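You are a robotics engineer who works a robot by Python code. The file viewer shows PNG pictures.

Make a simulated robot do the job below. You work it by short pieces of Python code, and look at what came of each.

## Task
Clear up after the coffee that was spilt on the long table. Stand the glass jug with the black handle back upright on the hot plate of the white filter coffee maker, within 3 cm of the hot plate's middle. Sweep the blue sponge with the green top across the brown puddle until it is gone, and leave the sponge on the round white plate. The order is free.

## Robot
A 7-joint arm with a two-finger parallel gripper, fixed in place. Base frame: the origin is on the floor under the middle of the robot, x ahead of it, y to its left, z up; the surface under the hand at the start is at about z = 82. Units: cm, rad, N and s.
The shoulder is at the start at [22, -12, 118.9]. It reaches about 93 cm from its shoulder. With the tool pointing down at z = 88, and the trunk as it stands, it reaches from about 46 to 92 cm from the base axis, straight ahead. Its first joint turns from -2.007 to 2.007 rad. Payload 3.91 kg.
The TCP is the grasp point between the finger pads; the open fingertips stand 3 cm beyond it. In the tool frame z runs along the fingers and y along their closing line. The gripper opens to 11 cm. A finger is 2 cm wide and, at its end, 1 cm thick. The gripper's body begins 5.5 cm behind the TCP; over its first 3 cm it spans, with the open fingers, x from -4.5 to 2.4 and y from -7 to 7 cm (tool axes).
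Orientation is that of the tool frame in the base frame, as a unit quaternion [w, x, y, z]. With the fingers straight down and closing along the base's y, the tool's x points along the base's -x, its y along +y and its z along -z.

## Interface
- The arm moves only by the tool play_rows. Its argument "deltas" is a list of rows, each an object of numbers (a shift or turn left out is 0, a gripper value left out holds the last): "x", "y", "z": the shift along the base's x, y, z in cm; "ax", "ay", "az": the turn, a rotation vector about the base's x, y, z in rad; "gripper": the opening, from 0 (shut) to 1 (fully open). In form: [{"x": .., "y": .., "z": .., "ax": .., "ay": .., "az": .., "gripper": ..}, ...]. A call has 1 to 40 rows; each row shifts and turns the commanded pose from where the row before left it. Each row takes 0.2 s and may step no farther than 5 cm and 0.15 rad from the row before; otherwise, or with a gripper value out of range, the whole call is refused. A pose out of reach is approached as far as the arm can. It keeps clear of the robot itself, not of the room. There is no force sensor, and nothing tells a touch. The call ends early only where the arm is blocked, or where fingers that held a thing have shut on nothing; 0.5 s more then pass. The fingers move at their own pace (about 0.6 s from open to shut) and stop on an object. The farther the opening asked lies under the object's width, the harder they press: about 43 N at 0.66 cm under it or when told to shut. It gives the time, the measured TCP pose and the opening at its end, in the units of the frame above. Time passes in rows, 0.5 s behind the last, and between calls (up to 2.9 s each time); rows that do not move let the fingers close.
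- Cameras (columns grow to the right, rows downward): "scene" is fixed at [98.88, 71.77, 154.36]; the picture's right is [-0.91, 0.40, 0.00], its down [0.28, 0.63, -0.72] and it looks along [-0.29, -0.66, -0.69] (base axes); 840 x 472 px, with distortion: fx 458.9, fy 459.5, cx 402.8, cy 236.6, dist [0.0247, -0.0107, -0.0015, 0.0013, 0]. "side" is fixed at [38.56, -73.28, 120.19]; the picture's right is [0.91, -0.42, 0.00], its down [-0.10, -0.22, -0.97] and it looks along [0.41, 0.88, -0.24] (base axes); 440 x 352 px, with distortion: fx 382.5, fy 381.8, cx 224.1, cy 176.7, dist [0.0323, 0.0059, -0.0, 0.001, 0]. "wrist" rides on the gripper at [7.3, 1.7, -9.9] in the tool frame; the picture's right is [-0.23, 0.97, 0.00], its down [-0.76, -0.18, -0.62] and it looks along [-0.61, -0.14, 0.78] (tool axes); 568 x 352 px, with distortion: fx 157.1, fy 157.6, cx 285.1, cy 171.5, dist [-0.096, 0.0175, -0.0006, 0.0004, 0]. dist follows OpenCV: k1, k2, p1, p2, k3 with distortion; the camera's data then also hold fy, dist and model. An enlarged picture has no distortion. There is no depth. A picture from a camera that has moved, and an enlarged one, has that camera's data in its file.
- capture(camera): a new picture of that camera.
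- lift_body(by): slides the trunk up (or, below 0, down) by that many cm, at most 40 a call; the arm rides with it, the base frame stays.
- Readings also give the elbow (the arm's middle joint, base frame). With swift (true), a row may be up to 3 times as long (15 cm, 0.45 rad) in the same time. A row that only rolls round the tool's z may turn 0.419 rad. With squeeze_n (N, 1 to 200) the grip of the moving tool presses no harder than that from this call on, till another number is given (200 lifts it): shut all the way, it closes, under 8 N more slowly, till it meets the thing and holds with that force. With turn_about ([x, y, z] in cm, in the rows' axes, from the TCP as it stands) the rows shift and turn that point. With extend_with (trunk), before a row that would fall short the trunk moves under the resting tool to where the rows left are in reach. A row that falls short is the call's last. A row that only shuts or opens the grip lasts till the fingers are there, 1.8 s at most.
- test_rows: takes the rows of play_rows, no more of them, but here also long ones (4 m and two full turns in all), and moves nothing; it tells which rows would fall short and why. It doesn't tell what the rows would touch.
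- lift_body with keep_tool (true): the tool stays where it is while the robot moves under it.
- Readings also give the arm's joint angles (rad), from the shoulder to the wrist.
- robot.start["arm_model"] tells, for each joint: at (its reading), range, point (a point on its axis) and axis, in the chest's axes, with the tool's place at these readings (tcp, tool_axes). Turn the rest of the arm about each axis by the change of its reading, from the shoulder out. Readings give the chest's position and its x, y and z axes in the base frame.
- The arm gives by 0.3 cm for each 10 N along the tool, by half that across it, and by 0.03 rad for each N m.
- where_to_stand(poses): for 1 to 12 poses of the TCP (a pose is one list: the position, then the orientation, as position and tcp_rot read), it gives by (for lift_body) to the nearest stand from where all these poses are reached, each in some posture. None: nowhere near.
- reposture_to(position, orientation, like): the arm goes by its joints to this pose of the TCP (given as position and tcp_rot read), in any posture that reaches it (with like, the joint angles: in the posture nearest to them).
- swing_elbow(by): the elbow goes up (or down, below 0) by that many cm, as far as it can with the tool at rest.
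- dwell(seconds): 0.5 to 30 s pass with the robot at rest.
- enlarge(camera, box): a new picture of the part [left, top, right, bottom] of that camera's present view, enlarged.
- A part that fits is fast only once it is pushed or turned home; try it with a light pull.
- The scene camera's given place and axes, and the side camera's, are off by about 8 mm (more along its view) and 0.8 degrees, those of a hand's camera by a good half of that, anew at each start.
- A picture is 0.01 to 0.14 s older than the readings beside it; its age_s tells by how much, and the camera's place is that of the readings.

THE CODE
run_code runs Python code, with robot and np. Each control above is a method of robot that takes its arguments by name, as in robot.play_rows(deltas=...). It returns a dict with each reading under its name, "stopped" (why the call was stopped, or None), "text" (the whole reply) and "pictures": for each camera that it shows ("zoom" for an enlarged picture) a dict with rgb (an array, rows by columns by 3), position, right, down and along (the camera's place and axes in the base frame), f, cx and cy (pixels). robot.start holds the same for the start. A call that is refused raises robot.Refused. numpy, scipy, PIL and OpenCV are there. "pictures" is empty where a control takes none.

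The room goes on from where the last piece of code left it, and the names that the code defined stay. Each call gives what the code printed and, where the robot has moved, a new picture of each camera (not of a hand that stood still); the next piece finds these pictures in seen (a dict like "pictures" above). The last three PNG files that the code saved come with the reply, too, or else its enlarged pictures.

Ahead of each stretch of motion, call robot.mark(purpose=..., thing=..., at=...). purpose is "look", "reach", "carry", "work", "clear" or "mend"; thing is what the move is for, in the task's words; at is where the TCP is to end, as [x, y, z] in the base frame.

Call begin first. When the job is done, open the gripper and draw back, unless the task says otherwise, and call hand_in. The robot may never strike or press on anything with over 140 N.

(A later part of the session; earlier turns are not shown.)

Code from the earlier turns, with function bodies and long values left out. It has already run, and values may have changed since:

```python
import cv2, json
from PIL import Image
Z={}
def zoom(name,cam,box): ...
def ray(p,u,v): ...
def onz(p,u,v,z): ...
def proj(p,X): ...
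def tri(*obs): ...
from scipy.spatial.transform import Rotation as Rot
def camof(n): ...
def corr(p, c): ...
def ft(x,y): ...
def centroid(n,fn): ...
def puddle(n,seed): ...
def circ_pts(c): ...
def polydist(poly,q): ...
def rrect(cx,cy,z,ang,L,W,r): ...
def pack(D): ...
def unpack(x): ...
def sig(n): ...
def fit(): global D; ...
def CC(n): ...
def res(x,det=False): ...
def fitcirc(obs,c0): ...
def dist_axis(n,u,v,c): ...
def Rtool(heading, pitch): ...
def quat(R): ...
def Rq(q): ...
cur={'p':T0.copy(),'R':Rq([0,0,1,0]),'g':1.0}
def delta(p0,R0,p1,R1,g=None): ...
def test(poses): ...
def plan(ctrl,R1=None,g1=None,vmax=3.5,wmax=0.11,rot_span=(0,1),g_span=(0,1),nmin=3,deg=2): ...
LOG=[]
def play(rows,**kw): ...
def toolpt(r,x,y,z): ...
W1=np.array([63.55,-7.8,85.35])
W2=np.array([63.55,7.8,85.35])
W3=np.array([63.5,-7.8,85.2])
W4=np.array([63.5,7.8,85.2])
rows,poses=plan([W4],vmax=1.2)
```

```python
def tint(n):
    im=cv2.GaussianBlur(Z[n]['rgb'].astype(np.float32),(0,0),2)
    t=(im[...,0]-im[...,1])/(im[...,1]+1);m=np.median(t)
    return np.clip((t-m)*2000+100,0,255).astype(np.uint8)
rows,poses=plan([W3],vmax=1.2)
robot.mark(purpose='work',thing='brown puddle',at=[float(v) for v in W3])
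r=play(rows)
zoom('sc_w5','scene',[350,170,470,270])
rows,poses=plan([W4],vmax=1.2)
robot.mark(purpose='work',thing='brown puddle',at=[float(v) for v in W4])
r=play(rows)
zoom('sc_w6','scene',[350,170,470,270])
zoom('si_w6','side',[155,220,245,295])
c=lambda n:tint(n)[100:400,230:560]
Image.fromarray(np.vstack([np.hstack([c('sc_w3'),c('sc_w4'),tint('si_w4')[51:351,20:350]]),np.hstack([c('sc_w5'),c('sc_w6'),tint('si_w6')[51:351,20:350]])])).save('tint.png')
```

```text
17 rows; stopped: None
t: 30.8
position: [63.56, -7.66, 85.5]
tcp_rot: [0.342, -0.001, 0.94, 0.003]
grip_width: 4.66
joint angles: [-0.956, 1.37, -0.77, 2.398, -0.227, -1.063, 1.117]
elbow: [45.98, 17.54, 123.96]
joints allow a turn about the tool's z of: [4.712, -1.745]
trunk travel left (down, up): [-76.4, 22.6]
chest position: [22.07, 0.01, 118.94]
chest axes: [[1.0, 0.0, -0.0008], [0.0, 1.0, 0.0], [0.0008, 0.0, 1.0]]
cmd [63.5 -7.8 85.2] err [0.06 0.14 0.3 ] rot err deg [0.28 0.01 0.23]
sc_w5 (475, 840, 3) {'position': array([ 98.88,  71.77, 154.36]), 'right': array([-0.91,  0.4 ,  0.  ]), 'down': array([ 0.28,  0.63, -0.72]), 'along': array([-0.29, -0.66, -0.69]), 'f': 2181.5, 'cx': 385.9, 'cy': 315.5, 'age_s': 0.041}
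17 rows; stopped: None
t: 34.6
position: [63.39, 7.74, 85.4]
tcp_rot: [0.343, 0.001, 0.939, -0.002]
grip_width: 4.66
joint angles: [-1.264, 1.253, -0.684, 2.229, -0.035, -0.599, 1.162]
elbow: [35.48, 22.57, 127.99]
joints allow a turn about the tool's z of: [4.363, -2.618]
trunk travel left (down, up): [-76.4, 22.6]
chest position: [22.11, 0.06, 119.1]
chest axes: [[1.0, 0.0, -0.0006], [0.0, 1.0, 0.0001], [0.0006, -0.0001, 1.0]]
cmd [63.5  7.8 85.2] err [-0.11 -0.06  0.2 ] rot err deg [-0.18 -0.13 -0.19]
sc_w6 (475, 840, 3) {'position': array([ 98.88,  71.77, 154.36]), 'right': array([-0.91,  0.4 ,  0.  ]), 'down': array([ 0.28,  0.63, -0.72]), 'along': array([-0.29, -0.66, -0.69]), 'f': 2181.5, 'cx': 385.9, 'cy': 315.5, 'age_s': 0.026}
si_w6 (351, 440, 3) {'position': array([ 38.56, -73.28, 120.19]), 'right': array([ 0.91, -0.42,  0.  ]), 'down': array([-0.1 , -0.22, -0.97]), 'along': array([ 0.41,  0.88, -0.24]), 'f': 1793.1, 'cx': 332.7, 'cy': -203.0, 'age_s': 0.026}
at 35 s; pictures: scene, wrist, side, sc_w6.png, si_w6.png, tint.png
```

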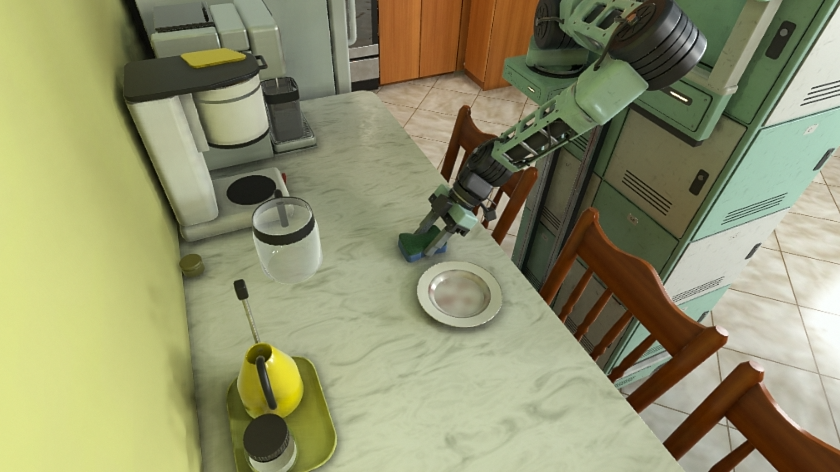

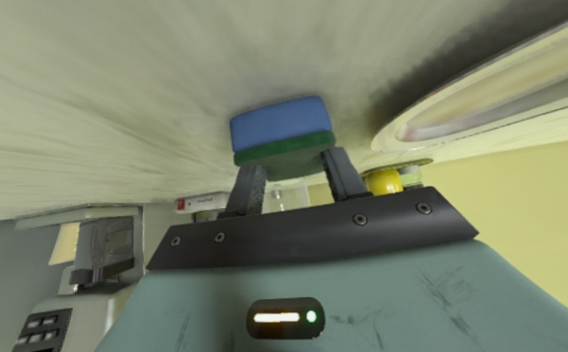

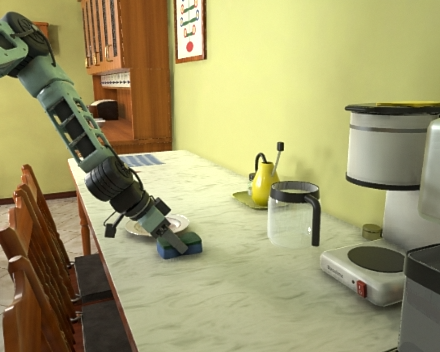

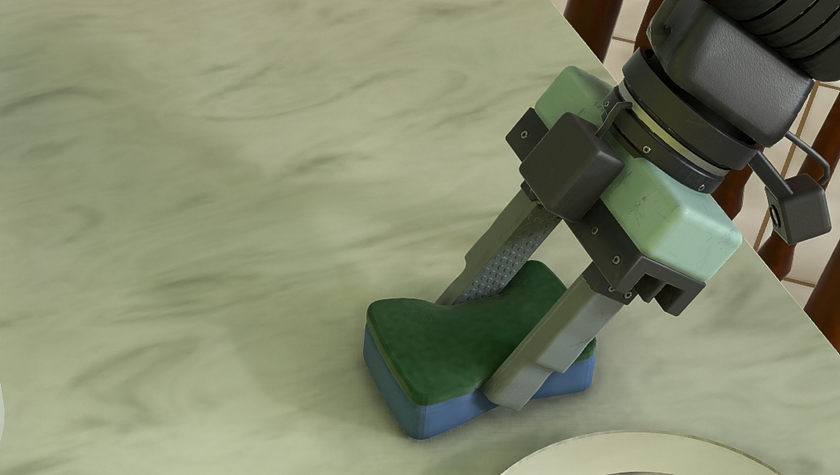

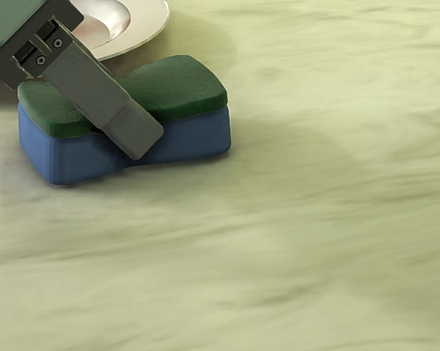

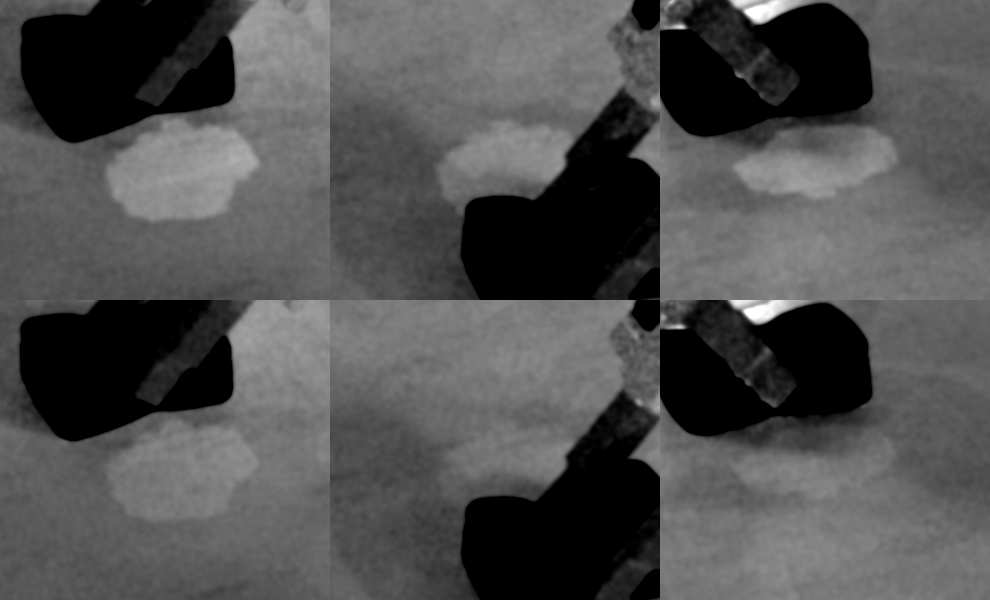

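```python
rows,poses=plan([W3],vmax=1.1)
robot.mark(purpose='work',thing='brown puddle',at=[float(v) for v in W3])
r=play(rows)
zoom('sc_w7','scene',[350,170,470,270])
rows,poses=plan([W4],vmax=1.1)
robot.mark(purpose='work',thing='brown puddle',at=[float(v) for v in W4])
r=play(rows)
zoom('sc_w8','scene',[350,170,470,270])
zoom('si_w8','side',[155,220,245,295])
Image.fromarray(np.vstack([np.hstack([c('sc_w5'),c('sc_w6'),tint('si_w6')[51:351,20:350]]),np.hstack([c('sc_w7'),c('sc_w8'),tint('si_w8')[51:351,20:350]])])).save('tint.png')
```

```text
19 rows; stopped: None
t: 38.7
position: [63.52, -7.46, 85.53]
tcp_rot: [0.343, 0.0, 0.939, 0.003]
grip_width: 4.66
joint angles: [-0.956, 1.368, -0.768, 2.396, -0.227, -1.059, 1.115]
elbow: [46.13, 17.54, 123.62]
joints allow a turn about the tool's z of: [4.538, -1.745]
trunk travel left (down, up): [-76.4, 22.6]
chest position: [22.11, 0.03, 118.82]
chest axes: [[1.0, 0.0, -0.0008], [0.0, 1.0, 0.0], [0.0008, 0.0, 1.0]]
cmd [63.5 -7.8 85.2] err [0.02 0.34 0.33] rot err deg [ 0.32 -0.13  0.12]
sc_w7 (475, 840, 3) {'position': array([ 98.88,  71.77, 154.36]), 'right': array([-0.91,  0.4 ,  0.  ]), 'down': array([ 0.28,  0.63, -0.72]), 'along': array([-0.29, -0.66, -0.69]), 'f': 2181.5, 'cx': 385.9, 'cy': 315.5, 'age_s': 0.027}
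19 rows; stopped: None
t: 42.9
position: [63.41, 7.77, 85.56]
tcp_rot: [0.343, 0.001, 0.939, -0.003]
grip_width: 4.66
joint angles: [-1.269, 1.251, -0.691, 2.231, -0.044, -0.599, 1.173]
elbow: [35.59, 22.62, 128.22]
joints allow a turn about the tool's z of: [4.363, -2.618]
trunk travel left (down, up): [-76.4, 22.6]
chest position: [22.1, 0.02, 118.85]
chest axes: [[1.0, 0.0, -0.0006], [0.0, 1.0, 0.0], [0.0006, 0.0, 1.0]]
cmd [63.5  7.8 85.2] err [-0.09 -0.03  0.36] rot err deg [-0.28 -0.13 -0.23]
sc_w8 (475, 840, 3) {'position': array([ 98.88,  71.77, 154.36]), 'right': array([-0.91,  0.4 ,  0.  ]), 'down': array([ 0.28,  0.63, -0.72]), 'along': array([-0.29, -0.66, -0.69]), 'f': 2181.5, 'cx': 385.9, 'cy': 315.5, 'age_s': 0.045}
si_w8 (351, 440, 3) {'position': array([ 38.56, -73.28, 120.19]), 'right': array([ 0.91, -0.42,  0.  ]), 'down': array([-0.1 , -0.22, -0.97]), 'along': array([ 0.41,  0.88, -0.24]), 'f': 1793.1, 'cx': 332.7, 'cy': -203.0, 'age_s': 0.044}
at 43 s; pictures: scene, wrist, side, sc_w8.png, si_w8.png, tint.png
```

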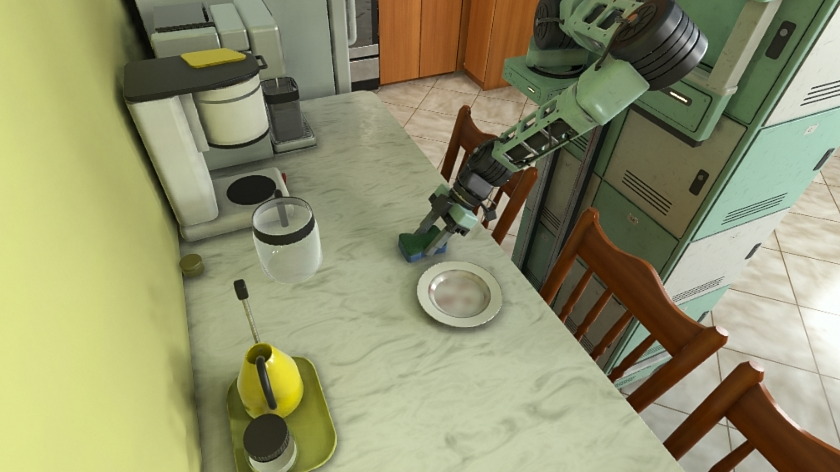

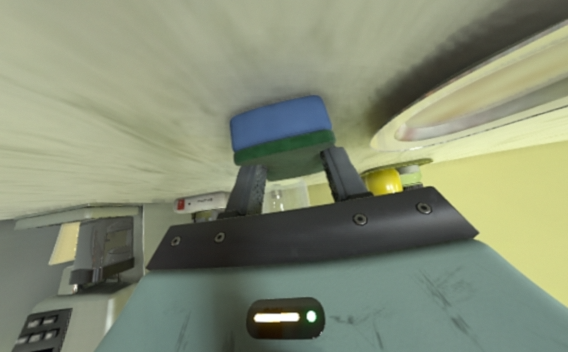

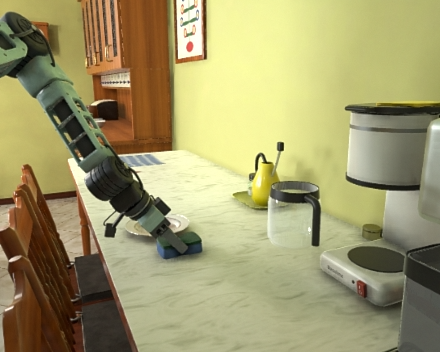

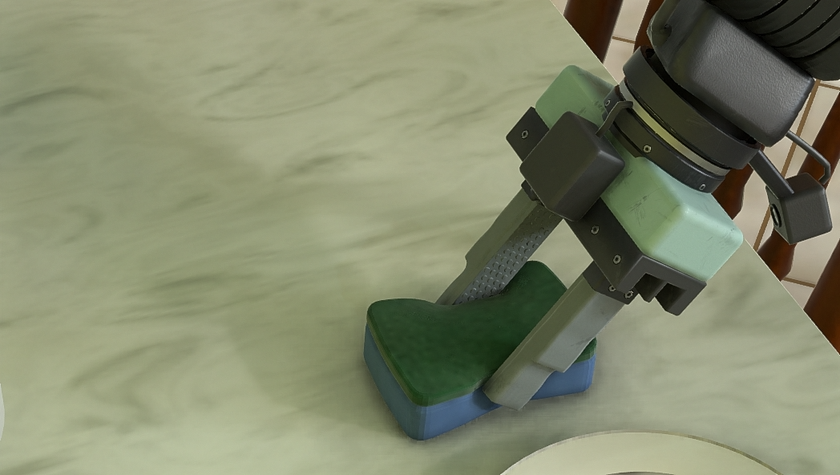

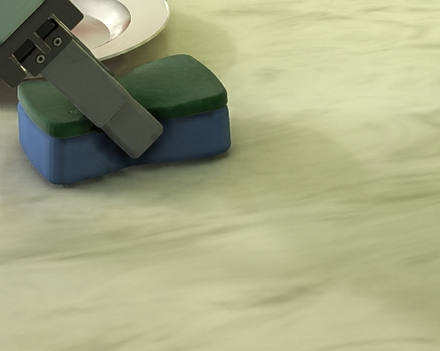

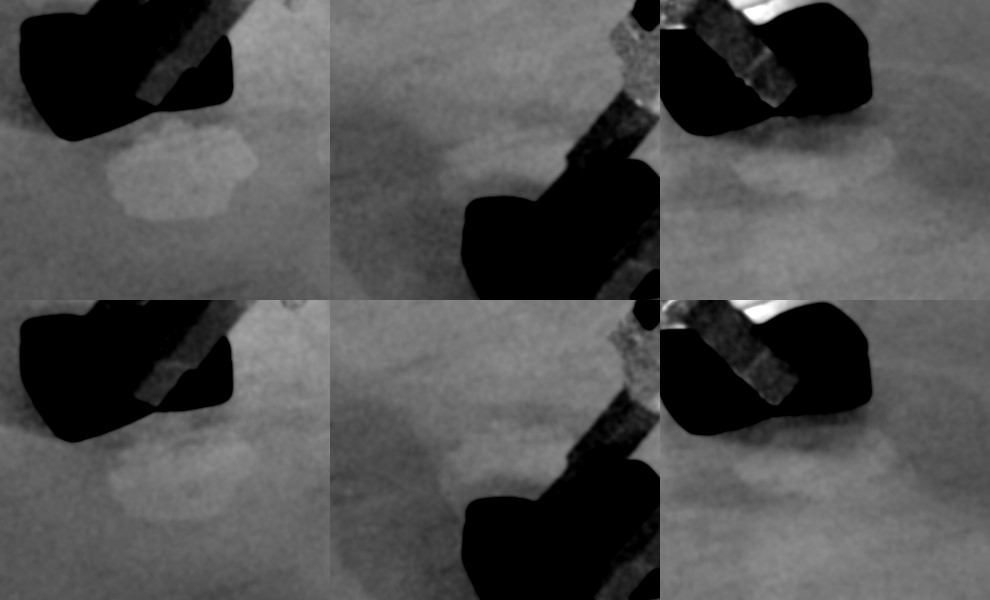

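```python
Pl=np.array([62.5,22.95,86.55])
rows,poses=plan([cur['p']+[0,0.3,7],Pl+[0,-0.5,6],Pl],vmax=2.6)
print(np.array([p[0] for p in poses]))
t=robot.test_rows(deltas=rows)['text'];print(t)
if 'every row' in t:
    robot.mark(purpose='carry',thing='blue sponge with the green top',at=[float(v) for v in Pl])
    r=play(rows)
    zoom('sc_p','scene',[380,205,520,335])
    zoom('si_p','side',[115,190,215,280])
    zoom('wr_p','wrist',[120,20,470,260])
```

```text
[[63.5   7.84 85.82]
 [63.48  8.13 87.49]
 [63.42  9.07 89.6 ]
 [63.31 10.79 91.24]
 [63.16 13.02 92.11]
 [62.99 15.4  92.38]
 [62.83 17.78 92.21]
 [62.67 20.05 91.47]
 [62.56 21.8  89.97]
 [62.51 22.64 88.24]
 [62.5  22.9  86.99]
 [62.5  22.95 86.55]]
every row is in reach
12 rows; stopped: None
t: 46.3
position: [62.3, 23.17, 86.61]
tcp_rot: [0.342, -0.001, 0.94, 0.0]
grip_width: 4.64
joint angles: [-1.475, 1.225, -0.7, 1.93, 0.068, -0.159, 1.208]
elbow: [28.11, 24.45, 128.74]
joints allow a turn about the tool's z of: [4.363, -2.443]
trunk travel left (down, up): [-76.4, 22.6]
chest position: [22.1, 0.06, 118.77]
chest axes: [[1.0, 0.0, -0.0007], [0.0, 1.0, -0.0002], [0.0007, 0.0002, 1.0]]
cmd [62.5  22.95 86.55] err [-0.2   0.22  0.06] rot err deg [-0.04  0.01  0.11]
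sc_p (475, 840, 3) {'position': array([ 98.88,  71.77, 154.36]), 'right': array([-0.91,  0.4 ,  0.  ]), 'down': array([ 0.28,  0.63, -0.72]), 'along': array([-0.29, -0.66, -0.69]), 'f': 1678.2, 'cx': 247.8, 'cy': 115.2, 'age_s': 0.048}
si_p (351, 440, 3) {'position': array([ 38.56, -73.28, 120.19]), 'right': array([ 0.91, -0.42,  0.  ]), 'down': array([-0.1 , -0.22, -0.97]), 'along': array([ 0.41,  0.88, -0.24]), 'f': 1491.0, 'cx': 449.9, 'cy': -52.0, 'age_s': 0.047}
wr_p (351, 568, 3) {'position': array([50.44, 24.75, 89.41]), 'right': array([0.17, 0.97, 0.15]), 'down': array([ 0.18, -0.18,  0.97]), 'along': array([ 0.97, -0.14, -0.21]), 'f': 200.7, 'cx': 270.2, 'cy': 221.5, 'age_s': 0.04}
at 46 s; pictures: scene, wrist, side, sc_p.png, si_p.png, wr_p.png
```

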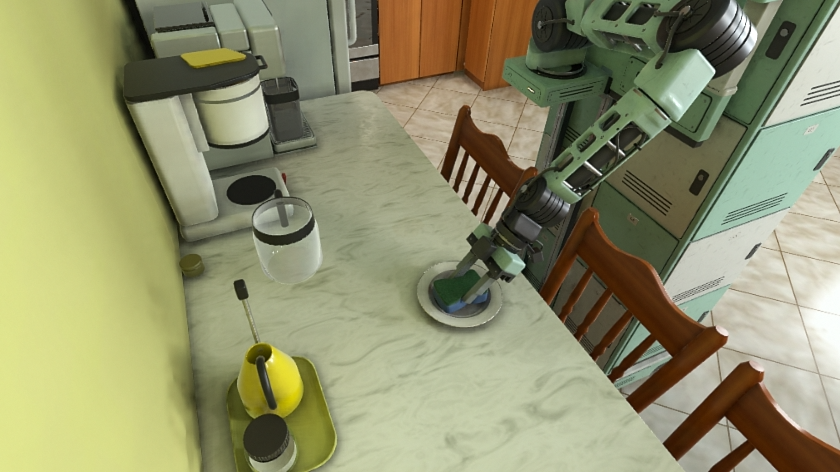

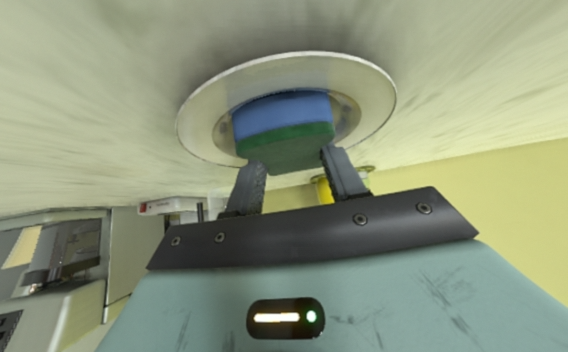

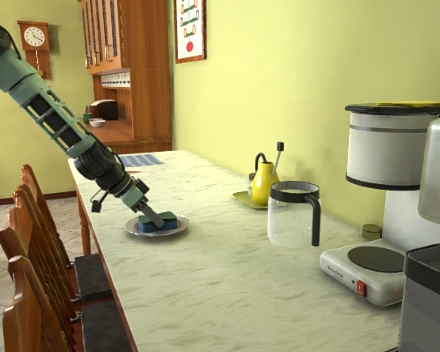

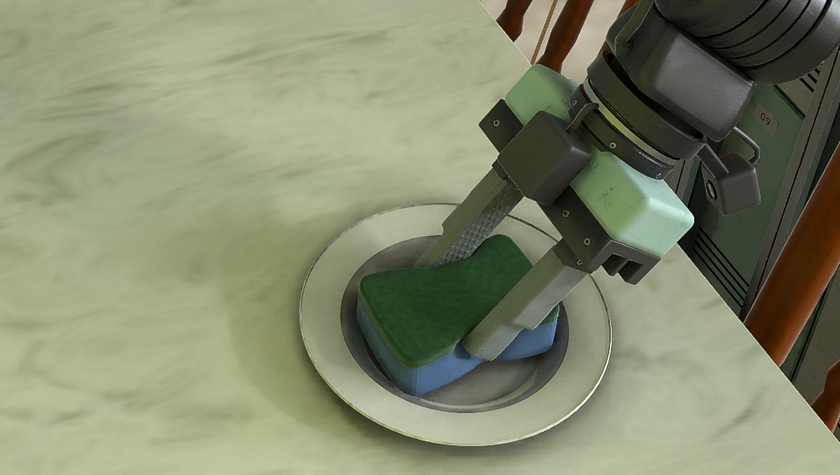

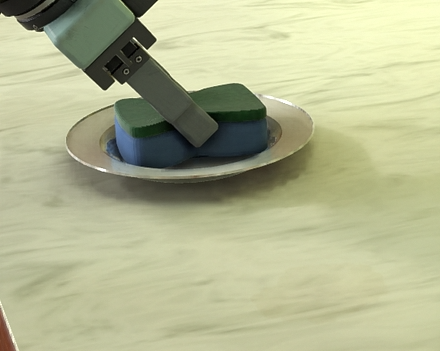

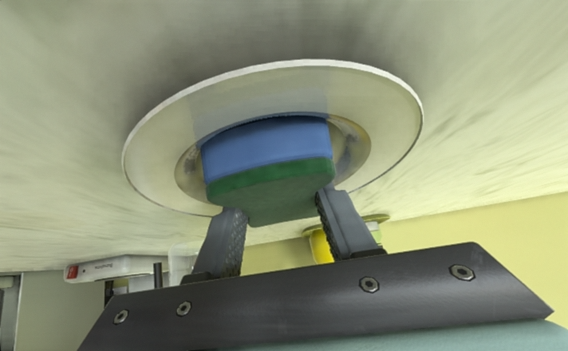

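```python
fb,_=fitcirc([('si_fil',[(115,281),(135,298),(180,311),(240,319),(300,320),(345,317)]),('sc_fil',[(268,404),(300,412),(350,414),(400,405),(450,385),(485,355)])],[96,-22,104,7]);print('filter',fb)
def boxpts(x,y,z,st=.35):
    g=[np.linspace(a,b,max(2,int((b-a)/st)+1)) for a,b in (x,y,z)];M=np.stack(np.meshgrid(*g,indexing='ij'),-1)
    m=np.zeros(M.shape[:3],bool);m[[0,-1]]=1;m[:,[0,-1]]=1;m[:,:,[0,-1]]=1;return M[m]
def cylpts(r,z):
    a=np.linspace(0,2*np.pi,40);return np.array([[r*np.cos(t),r*np.sin(t),zz] for t in a for zz in np.linspace(*z,8)])
def fingers(w):
    f=np.vstack([boxpts((-1,1),(w/2,w/2+1),(.5,3)),boxpts((-1.1,1.1),(w/2,w/2+1.35),(-5.5,.5))]);return np.vstack([f,f*[1,-1,1]])
BODY=np.vstack([boxpts((-2.4,2.4),(-5.8,5.8),(-10,-5.5)),boxpts((-4.5,-2.4),(-2,2),(-10,-5.5)),cylpts(3.9,(-13.5,-10)),cylpts(5.5,(-26,-13.5)),boxpts((6,10.5),(-.3,3.9),(-13,-8.8))])
def sd_cyl(P,c,r,z0,z1):
    a=np.linalg.norm(P[:,:2]-c[:2],axis=1)-r;b=np.maximum(z0-P[:,2],P[:,2]-z1)
    return np.hypot(np.maximum(a,0),np.maximum(b,0))+np.minimum(np.maximum(a,b),0)
def sd_box(P,lo,hi):
    q=np.maximum(np.array(lo)-P,P-np.array(hi));return np.linalg.norm(np.maximum(q,0),axis=1)+np.minimum(q.max(1),0)
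def sd_cap(P,a,b,r):
    a=np.array(a);d=np.array(b)-a;t=np.clip((P-a)@d/(d@d),0,1);return np.linalg.norm(P-a-t[:,None]*d,axis=1)-r
J=D['rim'][:2].copy();H=D['hend'][:2].copy();e=(H-J)/np.linalg.norm(H-J);print('handle',H,np.linalg.norm(H-J),np.degrees(np.arctan2(e[1],e[0])))
def sd_jug(P): return np.minimum(sd_cyl(P,J,6.4,82,93.3),sd_cyl(P,J,5.9,82,96.2))
def sd_top(P): return sd_cap(P,[*H,94.0],[*(J+5.8*e),95.1],.87)
def sd_room(P): return np.min([sd_box(P,[88.2,-31,82],[112,-12.7,86.4]),sd_box(P,[87,-28,83],[89,-25,86.3]),sd_cyl(P,D['hot'],5.8,82,86.75),sd_cyl(P,fb,7.2,fb[2],117),sd_box(P,[87.2,-24,115.4],[90,-19,117]),sd_box(P,[104.4,-30,82],[112,-13.5,117]),sd_box(P,[75,-70,82],[112,-40.7,125]),P[:,2]-82.03],axis=0)
for h in [-5,5,15]:
  for p in [20,30,40]:
    for d,zc in [(0.3,89.5),(1.0,89.5),(1.0,90.5)]:
        R=Rtool(h,p);T=np.array([*H,zc])-R.apply([0,0,d]);F=T+R.apply(fingers(3.3));B=T+R.apply(BODY)
        print(h,p,d,zc,'finger-jug %.2f finger-top %.2f body-jug %.2f body-top %.2f room %.2f'%(sd_jug(F).min(),sd_top(F).min(),sd_jug(B).min(),sd_top(B).min(),min(sd_room(B).min(),sd_room(F).min())))
```

```text
filter [ 96.41 -21.82 102.49   7.07]
handle [91.8  -8.55] 9.948679648567888 -95.23454858867504
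-5 20 0.3 89.5 finger-jug 0.55 finger-top 2.57 body-jug 0.04 body-top 3.21 room 0.72
-5 20 1.0 89.5 finger-jug 0.55 finger-top 2.57 body-jug 0.55 body-top 3.91 room 0.96
-5 20 1.0 90.5 finger-jug 0.55 finger-top 1.66 body-jug 0.81 body-top 4.24 room 1.96
-5 30 0.3 89.5 finger-jug 0.55 finger-top 2.23 body-jug -0.23 body-top 2.40 room 1.61
-5 30 1.0 89.5 finger-jug 0.55 finger-top 2.23 body-jug 0.20 body-top 3.09 room 1.87
-5 30 1.0 90.5 finger-jug 0.55 finger-top 1.38 body-jug 0.20 body-top 3.59 room 2.64
-5 40 0.3 89.5 finger-jug 0.55 finger-top 1.76 body-jug -0.81 body-top 1.67 room 1.51
-5 40 1.0 89.5 finger-jug 0.55 finger-top 1.76 body-jug -0.49 body-top 2.36 room 1.77
-5 40 1.0 90.5 finger-jug 0.55 finger-top 1.02 body-jug -0.17 body-top 2.86 room 2.50
5 20 0.3 89.5 finger-jug 0.50 finger-top 2.61 body-jug 1.22 body-top 3.40 room 0.72
5 20 1.0 89.5 finger-jug 0.64 finger-top 2.61 body-jug 1.84 body-top 4.09 room 0.96
5 20 1.0 90.5 finger-jug 0.64 finger-top 1.71 body-jug 2.13 body-top 4.44 room 1.96
5 30 0.3 89.5 finger-jug 0.47 finger-top 2.30 body-jug 0.94 body-top 2.69 room 1.89
5 30 1.0 89.5 finger-jug 0.59 finger-top 2.30 body-jug 1.47 body-top 3.38 room 2.03
5 30 1.0 90.5 finger-jug 0.59 finger-top 1.48 body-jug 1.47 body-top 3.88 room 2.76
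5 40 0.3 89.5 finger-jug 0.45 finger-top 1.87 body-jug 0.24 body-top 1.97 room 1.74
5 40 1.0 89.5 finger-jug 0.54 finger-top 1.87 body-jug 0.66 body-top 2.67 room 1.90
5 40 1.0 90.5 finger-jug 0.54 finger-top 1.14 body-jug 0.73 body-top 3.31 room 2.59
15 20 0.3 89.5 finger-jug 0.31 finger-top 2.65 body-jug 2.45 body-top 3.40 room 0.72
15 20 1.0 89.5 finger-jug 0.40 finger-top 2.65 body-jug 3.09 body-top 4.09 room 0.96
15 20 1.0 90.5 finger-jug 0.40 finger-top 1.78 body-jug 3.40 body-top 4.44 room 1.96
15 30 0.3 89.5 finger-jug 0.31 finger-top 2.35 body-jug 2.03 body-top 2.69 room 2.25
15 30 1.0 89.5 finger-jug 0.39 finger-top 2.35 body-jug 2.68 body-top 3.38 room 2.27
15 30 1.0 90.5 finger-jug 0.39 finger-top 1.56 body-jug 2.73 body-top 3.88 room 2.94
15 40 0.3 89.5 finger-jug 0.32 finger-top 1.95 body-jug 1.36 body-top 2.04 room 2.05
15 40 1.0 89.5 finger-jug 0.40 finger-top 1.95 body-jug 1.83 body-top 2.74 room 2.10
15 40 1.0 90.5 finger-jug 0.40 finger-top 1.25 body-jug 1.86 body-top 3.38 room 2.74
at 46 s; pictures: none, as the robot has not moved
```

```python
Rj=Rtool(8,30);Gj=np.array([*H,90.0])-Rj.apply([0,0,1.0]);uj=np.array([np.cos(np.radians(8)),np.sin(np.radians(8)),0])
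Pre=Gj-4.8*uj+[0,0,0.8]
g0=cur['g'];cur['g']=0.74
rows,poses=plan([cur['p']+[-1,0,11],Pre-15*uj+[0,0,5],Pre],Rj,g1=0.29,rot_span=(.15,.85),g_span=(.3,.7),vmax=4)
cur['g']=g0
cl=[]
for q,R,g in poses:
    A=q+R.apply(np.vstack([fingers(11*g),BODY]));cl.append([*q,sd_jug(A).min(),sd_room(A).min()])
print(np.array(cl))
t=robot.test_rows(deltas=rows)['text'];print(t)
if 'every row' in t:
    robot.mark(purpose='clear',thing='blue sponge with the green top',at=[float(v) for v in cur['p']])
    r=play([{'gripper':0.74}])
    robot.mark(purpose='reach',thing='glass jug with the black handle',at=[float(v) for v in Gj])
    r=play(rows)
    zoom('sc_j1','scene',[235,150,375,290])
    zoom('si_j1','side',[255,180,345,260])
    zoom('wr_j1','wrist',[180,60,420,260])
    Z['wr_j1f']=robot.capture(camera='wrist')['pictures']['wrist']
```

```text
[[62.44 22.93 87.26 25.73  2.29]
 [62.34 22.64 89.28 25.68  4.31]
 [62.43 21.4  92.1  24.98  7.13]
 [62.96 18.72 94.6  23.26  9.65]
 [63.82 15.23 96.07 21.11 11.15]
 [64.8  11.54 96.76 19.19 11.88]
 [65.84  7.8  96.96 17.62 12.14]
 [66.94  4.08 96.85 16.37 12.09]
 [68.37  0.48 96.59 15.15 11.76]
 [70.3  -2.87 96.15 13.44 10.82]
 [72.8  -5.76 95.49 11.35  9.67]
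 [75.86 -7.91 94.61  9.08  8.3 ]
 [79.1  -9.11 93.61  6.81  6.89]
 [82.03 -9.54 92.68  4.82  5.48]
 [84.29 -9.53 91.93  3.34  3.61]
 [85.71 -9.4  91.46  2.47  2.88]
 [86.19 -9.34 91.3   2.19  2.76]]
every row is in reach
1 rows; stopped: None
t: 47.1
position: [62.43, 23.07, 86.51]
tcp_rot: [0.342, 0.0, 0.94, -0.001]
grip_width: 8.13
joint angles: [-1.473, 1.227, -0.698, 1.929, 0.07, -0.159, 1.208]
elbow: [27.91, 24.75, 128.82]
joints allow a turn about the tool's z of: [4.363, -2.443]
trunk travel left (down, up): [-76.4, 22.6]
chest position: [21.91, 0.0, 118.77]
chest axes: [[1.0, 0.0, -0.0007], [0.0, 1.0, -0.0002], [0.0007, 0.0002, 1.0]]
cmd [62.5  22.95 86.55] err [-0.07  0.12 -0.04] rot err deg [-0.11  0.01 -0.04]
17 rows; stopped: None
t: 51.6
position: [86.11, -9.11, 91.31]
tcp_rot: [0.497, -0.062, 0.865, 0.034]
grip_width: 3.33
joint angles: [-0.703, 1.412, -0.92, 1.85, -0.248, -1.007, 1.068]
elbow: [53.21, 10.32, 122.75]
joints allow a turn about the tool's z of: [4.887, -1.396]
trunk travel left (down, up): [-76.4, 22.6]
chest position: [22.16, -0.04, 118.87]
chest axes: [[1.0, 0.0, -0.0011], [0.0, 1.0, 0.0002], [0.0011, -0.0002, 1.0]]
cmd [86.19 -9.34 91.3 ] err [-0.08  0.23  0.01] rot err deg [-0.19  0.23  0.11]
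sc_j1 (475, 840, 3) {'position': array([ 98.88,  71.77, 154.36]), 'right': array([-0.91,  0.4 ,  0.  ]), 'down': array([ 0.28,  0.63, -0.72]), 'along': array([-0.29, -0.66, -0.69]), 'f': 1559.0, 'cx': 751.7, 'cy': 293.2, 'age_s': 0.045}
si_j1 (351, 440, 3) {'position': array([ 38.56, -73.28, 120.19]), 'right': array([ 0.91, -0.42,  0.  ]), 'down': array([-0.1 , -0.22, -0.97]), 'along': array([ 0.41,  0.88, -0.24]), 'f': 1677.3, 'cx': -111.5, 'cy': -14.6, 'age_s': 0.044}
wr_j1 (351, 568, 3) {'position': array([73.84, -9.1 , 90.02]), 'right': array([-0.02,  0.98,  0.19]), 'down': array([-0.13, -0.2 ,  0.97]), 'along': array([ 0.99, -0.  ,  0.13]), 'f': 249.0, 'cx': 255.8, 'cy': 196.3, 'age_s': 0.036}
at 52 s; pictures: scene, wrist, side, sc_j1.png, si_j1.png, wr_j1.png
```

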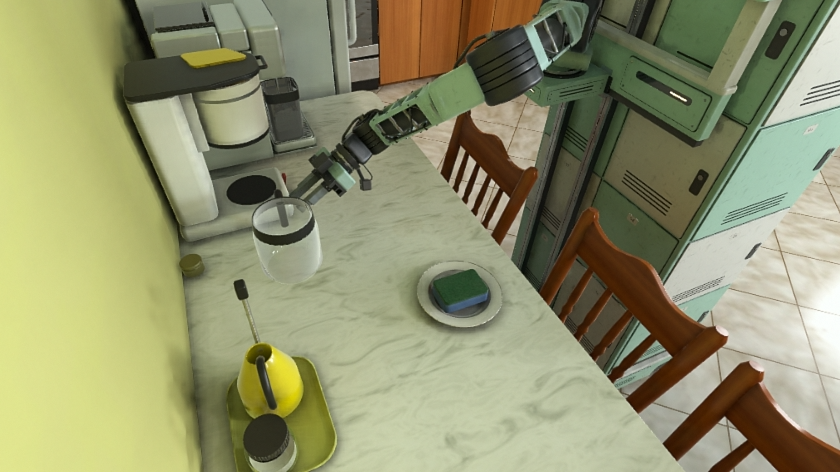

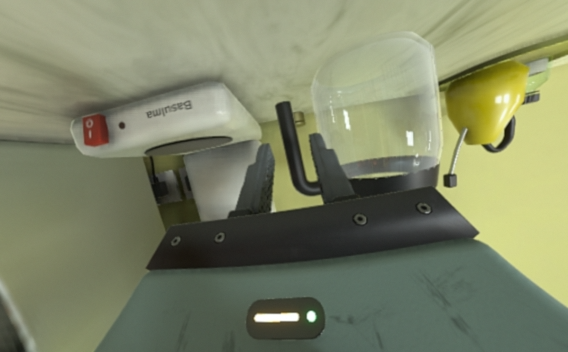

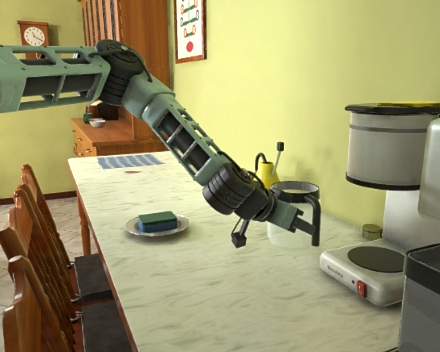

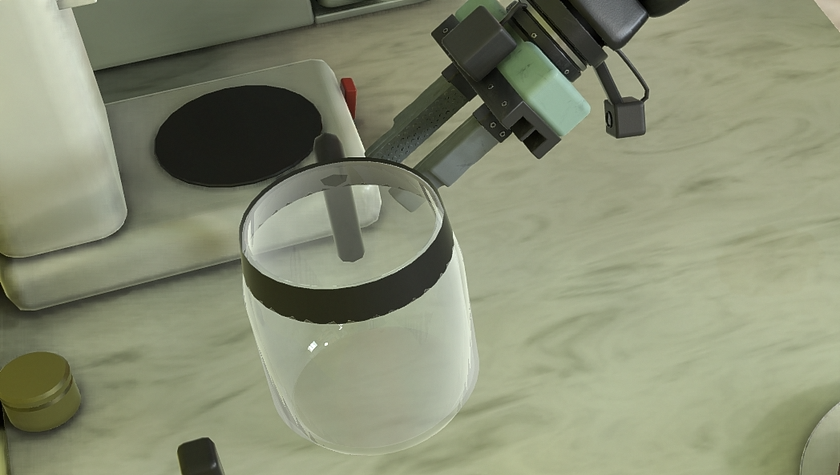

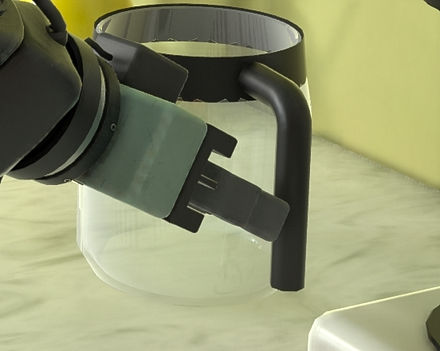

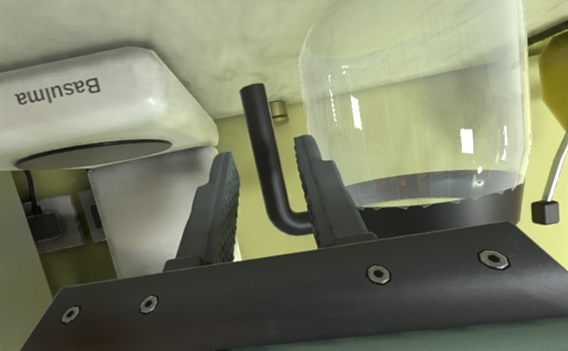

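```python
r2=LOG[-1];w=r2['grip_width']/2
print('hend',proj(CC('wr_j1'),D['hend']),'knee',proj(CC('wr_j1'),D['hknee']))
for n in ['wr_j1','si_j1','sc_j1']:
    print(n,[ (s,proj(CC(n),toolpt(r2,*s))[0]) for s in [(1,w,3),(-1,w,3),(1,-w,3),(-1,-w,3),(1,-w-1,3),(-1,-w-1,3),(1,w+1,3),(-1,w+1,3)]])
def overlay(n,curves,name,sc=2):
    im=cv2.resize(Z[n]['rgb'],None,fx=sc,fy=sc,interpolation=cv2.INTER_CUBIC)
    for X in curves:
        for u,v in proj(CC(n),X):
            if abs(u)<5000 and abs(v)<5000: cv2.circle(im,(int(round((u+.5)*sc-.5)),int(round((v+.5)*sc-.5))),1,(255,0,0),-1)
    Image.fromarray(im).save(name)
zoom('wr_hp','wrist',[135,115,245,175])
zoom('wr_hh','wrist',[245,90,345,200])
hb=np.array([[*H,z] for z in np.linspace(84.9,94,12)])
overlay('wr_hp',[circ_pts(D['hot'])[::6]],'o1.png')
overlay('wr_hh',[hb,np.array([toolpt(r2,a,b,3) for a in(-1,1) for b in (-w,w)])],'o2.png')
overlay('wr_j1',[circ_pts(D['hot'])[::6],circ_pts(D['rim'])[::6],hb,circ_pts([*J,90,6.4])[::6]],'o3.png')
```

```text
hend [[249.41  85.35]] knee [[280.62 218.7 ]]
wr_j1 [((1, 1.665, 3), array([290.22, 135.44])), ((-1, 1.665, 3), array([295.41, 166.84])), ((1, -1.665, 3), array([230.02, 148.79])), ((-1, -1.665, 3), array([239.96, 178.08])), ((1, -2.665, 3), array([212.75, 152.61])), ((-1, -2.665, 3), array([223.99, 181.32])), ((1, 2.665, 3), array([309.16, 131.25])), ((-1, 2.665, 3), array([312.79, 163.31]))]
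si_j1 [((1, 1.665, 3), array([213.64, 215.7 ])), ((-1, 1.665, 3), array([229.53, 179.77])), ((1, -1.665, 3), array([261.45, 236.24])), ((-1, -1.665, 3), array([277.78, 199.1 ])), ((1, -2.665, 3), array([276.43, 242.67])), ((-1, -2.665, 3), array([292.9 , 205.15])), ((1, 2.665, 3), array([199.87, 209.78])), ((-1, 2.665, 3), array([215.63, 174.2 ]))]
sc_j1 [((1, 1.665, 3), array([404.89, 205.72])), ((-1, 1.665, 3), array([386.36, 190.34])), ((1, -1.665, 3), array([385.45, 177.45])), ((-1, -1.665, 3), array([366.99, 161.93])), ((1, -2.665, 3), array([379.77, 169.17])), ((-1, -2.665, 3), array([361.33, 153.62])), ((1, 2.665, 3), array([410.88, 214.43])), ((-1, 2.665, 3), array([392.33, 199.1 ]))]
wr_hp (351, 568, 3) {'position': array([73.84, -9.1 , 90.02]), 'right': array([-0.02,  0.98,  0.19]), 'down': array([-0.13, -0.2 ,  0.97]), 'along': array([ 0.99, -0.  ,  0.13]), 'f': 711.7, 'cx': 750.9, 'cy': 306.9, 'age_s': 0.036}
wr_hh (351, 568, 3) {'position': array([73.84, -9.1 , 90.02]), 'right': array([-0.02,  0.98,  0.19]), 'down': array([-0.13, -0.2 ,  0.97]), 'along': array([ 0.99, -0.  ,  0.13]), 'f': 486.3, 'cx': 251.7, 'cy': 261.2, 'age_s': 0.036}
at 52 s; pictures: o1.png, o2.png, o3.png
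```

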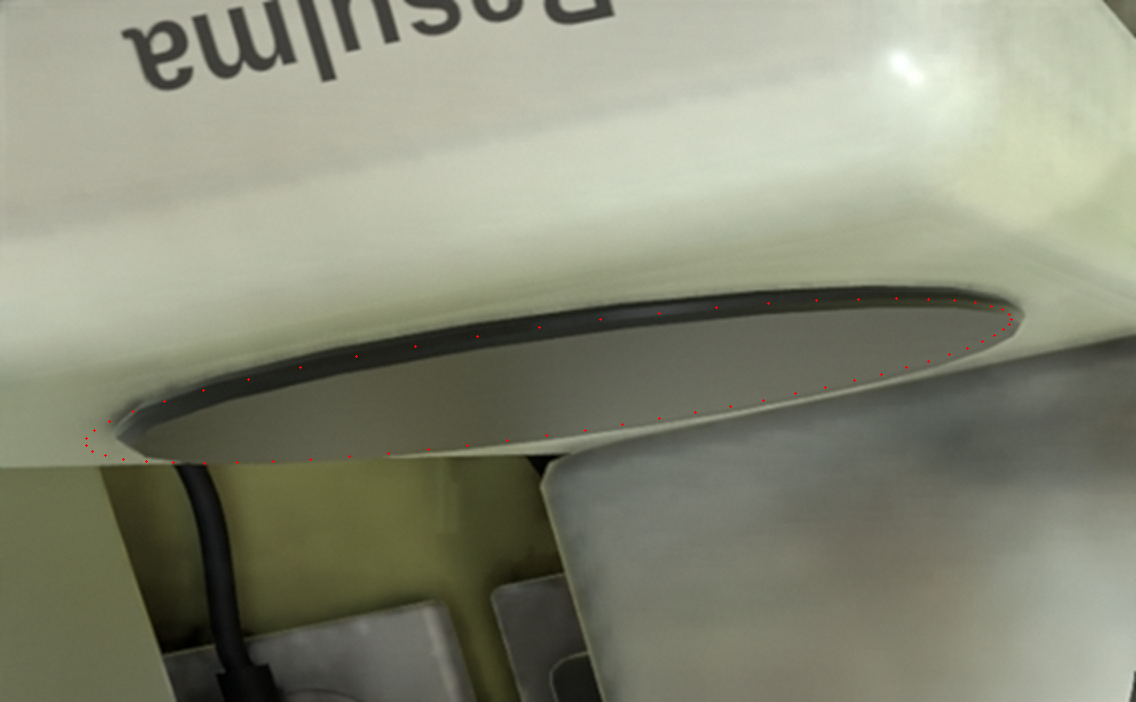

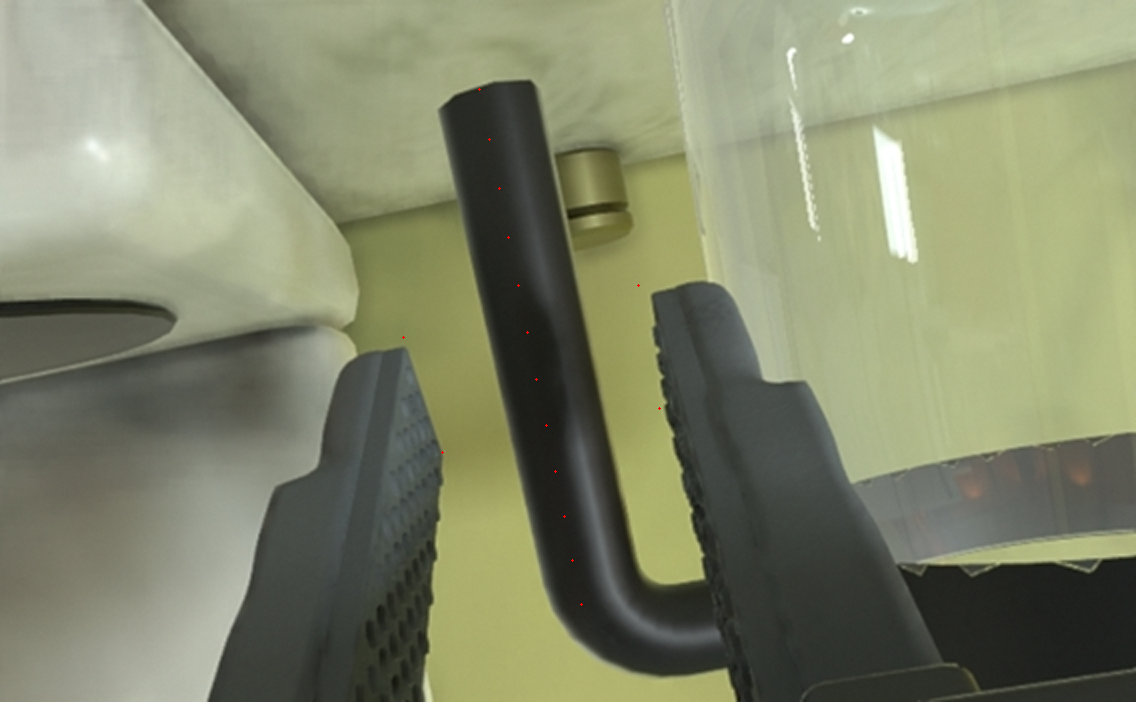

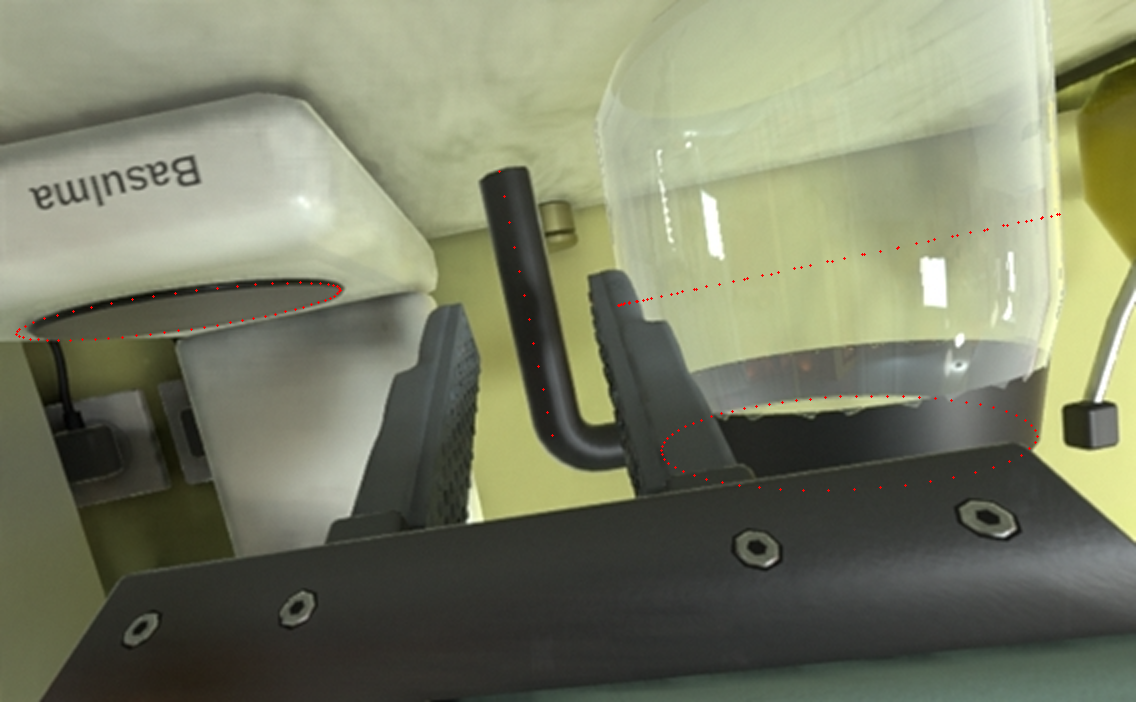

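```python
rows,poses=plan([Gj],vmax=1.3)
robot.mark(purpose='reach',thing='glass jug with the black handle',at=[float(v) for v in Gj])
r=play(rows)
zoom('wr_h2','wrist',[235,80,355,210])
if r['stopped'] is None:
    r=play([{'gripper':0.0}],squeeze_n=200)
    rG=r
    zoom('sc_j2','scene',[235,150,375,290])
    zoom('si_j2','side',[255,150,365,260])
    zoom('wr_j2','wrist',[200,0,480,230])
```

```text
5 rows; stopped: None
t: 53.0
position: [90.84, -8.61, 90.57]
tcp_rot: [0.497, -0.062, 0.865, 0.034]
grip_width: 3.33
joint angles: [-0.648, 1.443, -0.916, 1.662, -0.284, -0.887, 1.114]
elbow: [54.33, 8.59, 121.11]
joints allow a turn about the tool's z of: [4.887, -1.396]
trunk travel left (down, up): [-76.4, 22.6]
chest position: [22.24, -0.07, 118.86]
chest axes: [[1.0, 0.0, -0.0012], [0.0, 1.0, 0.0002], [0.0012, -0.0002, 1.0]]
cmd [90.94 -8.67 90.5 ] err [-0.1   0.06  0.07] rot err deg [-0.19  0.23  0.11]
wr_h2 (351, 568, 3) {'position': array([78.51, -8.49, 89.13]), 'right': array([-0.02,  0.98,  0.19]), 'down': array([-0.13, -0.19,  0.97]), 'along': array([ 0.99, -0.  ,  0.13]), 'f': 407.8, 'cx': 256.5, 'cy': 248.7, 'age_s': 0.047}
1 rows; stopped: None
t: 53.8
position: [90.9, -8.57, 90.52]
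tcp_rot: [0.496, -0.061, 0.866, 0.035]
grip_width: 1.74
joint angles: [-0.646, 1.443, -0.916, 1.663, -0.283, -0.892, 1.112]
elbow: [54.35, 8.52, 121.46]
joints allow a turn about the tool's z of: [4.887, -1.396]
trunk travel left (down, up): [-76.4, 22.6]
chest position: [22.25, -0.07, 118.85]
chest axes: [[1.0, 0.0, -0.0013], [0.0, 1.0, 0.0002], [0.0013, -0.0002, 1.0]]
cmd [90.94 -8.67 90.5 ] err [-0.04  0.1   0.02] rot err deg [-0.05  0.39  0.06]
sc_j2 (475, 840, 3) {'position': array([ 98.88,  71.77, 154.36]), 'right': array([-0.91,  0.4 ,  0.  ]), 'down': array([ 0.28,  0.63, -0.72]), 'along': array([-0.29, -0.66, -0.69]), 'f': 1559.0, 'cx': 751.7, 'cy': 293.2, 'age_s': 0.053}
si_j2 (351, 440, 3) {'position': array([ 38.56, -73.28, 120.19]), 'right': array([ 0.91, -0.42,  0.  ]), 'down': array([-0.1 , -0.22, -0.97]), 'along': array([ 0.41,  0.88, -0.24]), 'f': 1219.0, 'cx': -52.5, 'cy': 85.2, 'age_s': 0.052}
wr_j2 (351, 568, 3) {'position': array([78.37, -8.64, 89.06]), 'right': array([-0.02,  0.98,  0.2 ]), 'down': array([-0.13, -0.2 ,  0.97]), 'along': array([ 0.99, -0.  ,  0.13]), 'f': 211.6, 'cx': 198.9, 'cy': 260.8, 'age_s': 0.044}
at 54 s; pictures: scene, wrist, side, sc_j2.png, si_j2.png, wr_j2.png
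```

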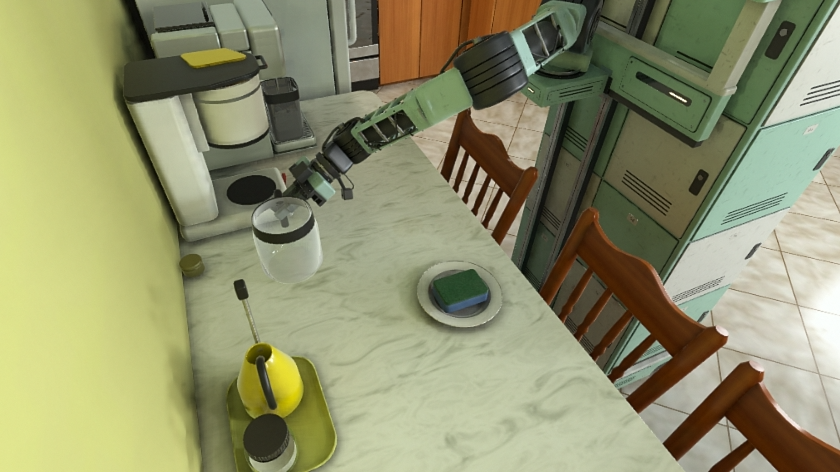

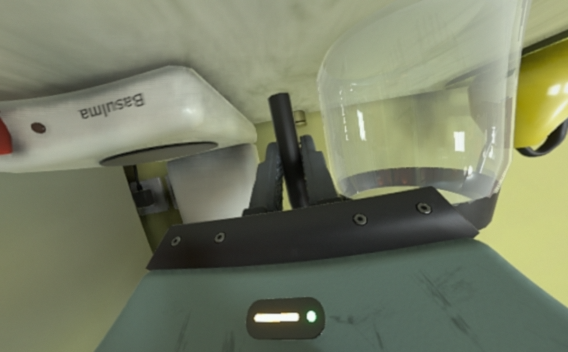

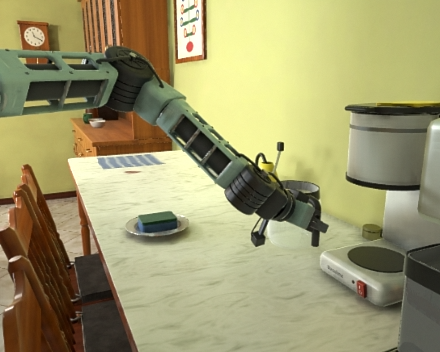

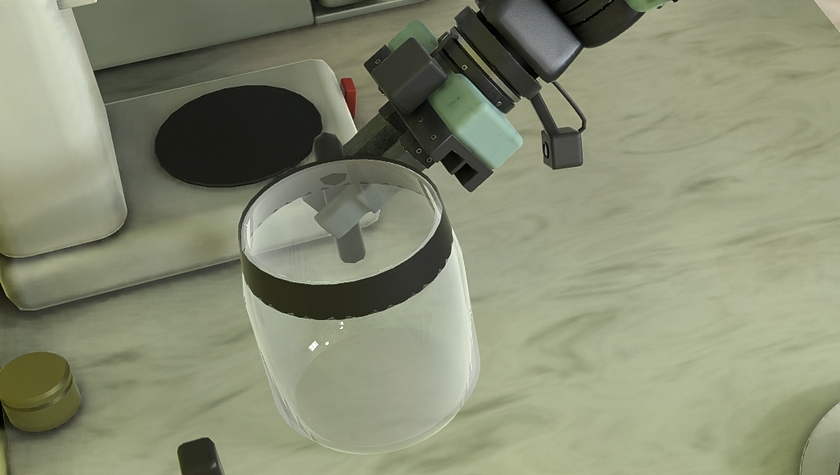

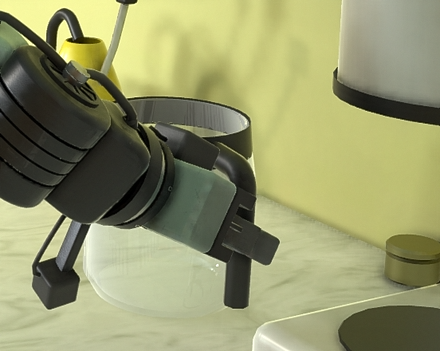

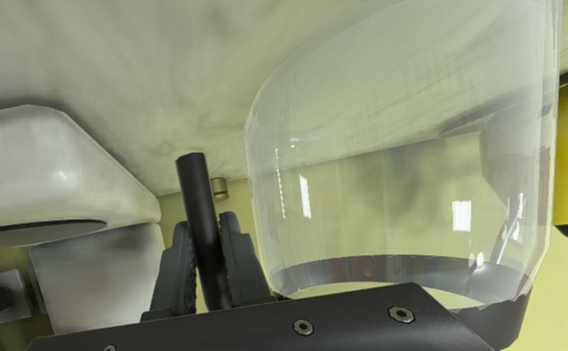

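```python
pG=cur['p'].copy();RG=cur['R'];off=pG-np.array([*J,82.03])
def hand_for(c,yaw,tilt=Rot.identity()):
    Q=Rot.from_euler('z',yaw,degrees=True)*tilt
    return np.array(c)+Q.apply(off),Q*RG
A,RA=hand_for([92.5,-4.0,87.35],-30)
rows,poses=plan([pG+[0,0,5.0],A],RA,rot_span=(.2,1),vmax=1.4,wmax=.09)
print(A,len(rows),[round(sd_room(q+R.apply(np.vstack([fingers(1.74),BODY]))).min(),1) for q,R,g in poses])
t=robot.test_rows(deltas=rows)['text'];print(t)
if 'every row' in t:
    robot.mark(purpose='carry',thing='glass jug with the black handle',at=[float(v) for v in hand_for([96.3,-21.8,86.8],-60)[0]])
    r=play(rows)
    zoom('sc_j3','scene',[235,135,345,255])
    zoom('si_j3','side',[265,150,375,260])
    zoom('wr_j3','wrist',[200,0,480,230])
```

```text
[ 85.96 -11.8   95.82] 10 [np.float64(3.2), np.float64(3.9), np.float64(4.6), np.float64(5.3), np.float64(6.0), np.float64(6.4), np.float64(6.8), np.float64(7.0), np.float64(7.0), np.float64(7.1)]
every row is in reach
10 rows; stopped: None
t: 56.3
position: [85.84, -11.58, 95.8]
tcp_rot: [0.488, 0.164, 0.852, -0.095]
grip_width: 1.74
joint angles: [-0.857, 1.34, -0.984, 1.85, -0.023, -0.435, 1.222]
elbow: [48.9, 14.35, 125.8]
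joints allow a turn about the tool's z of: [4.538, -2.269]
trunk travel left (down, up): [-76.4, 22.6]
chest position: [22.07, -0.07, 118.94]
chest axes: [[1.0, 0.0, -0.0012], [0.0, 1.0, 0.0002], [0.0012, -0.0002, 1.0]]
cmd [ 85.96 -11.8   95.82] err [-0.12  0.22 -0.02] rot err deg [0.04 0.39 0.15]
sc_j3 (475, 840, 3) {'position': array([ 98.88,  71.77, 154.36]), 'right': array([-0.91,  0.4 ,  0.  ]), 'down': array([ 0.28,  0.63, -0.72]), 'along': array([-0.29, -0.66, -0.69]), 'f': 1819.7, 'cx': 866.5, 'cy': 401.3, 'age_s': 0.043}
si_j3 (351, 440, 3) {'position': array([ 38.56, -73.28, 120.19]), 'right': array([ 0.91, -0.42,  0.  ]), 'down': array([-0.1 , -0.22, -0.97]), 'along': array([ 0.41,  0.88, -0.24]), 'f': 1219.0, 'cx': -84.0, 'cy': 85.2, 'age_s': 0.042}
wr_j3 (351, 568, 3) {'position': array([75.11, -5.46, 94.46]), 'right': array([0.47, 0.86, 0.19]), 'down': array([-0.21, -0.11,  0.97]), 'along': array([ 0.86, -0.5 ,  0.13]), 'f': 211.6, 'cx': 198.9, 'cy': 260.8, 'age_s': 0.035}
at 56 s; pictures: scene, wrist, side, sc_j3.png, si_j3.png, wr_j3.png
```

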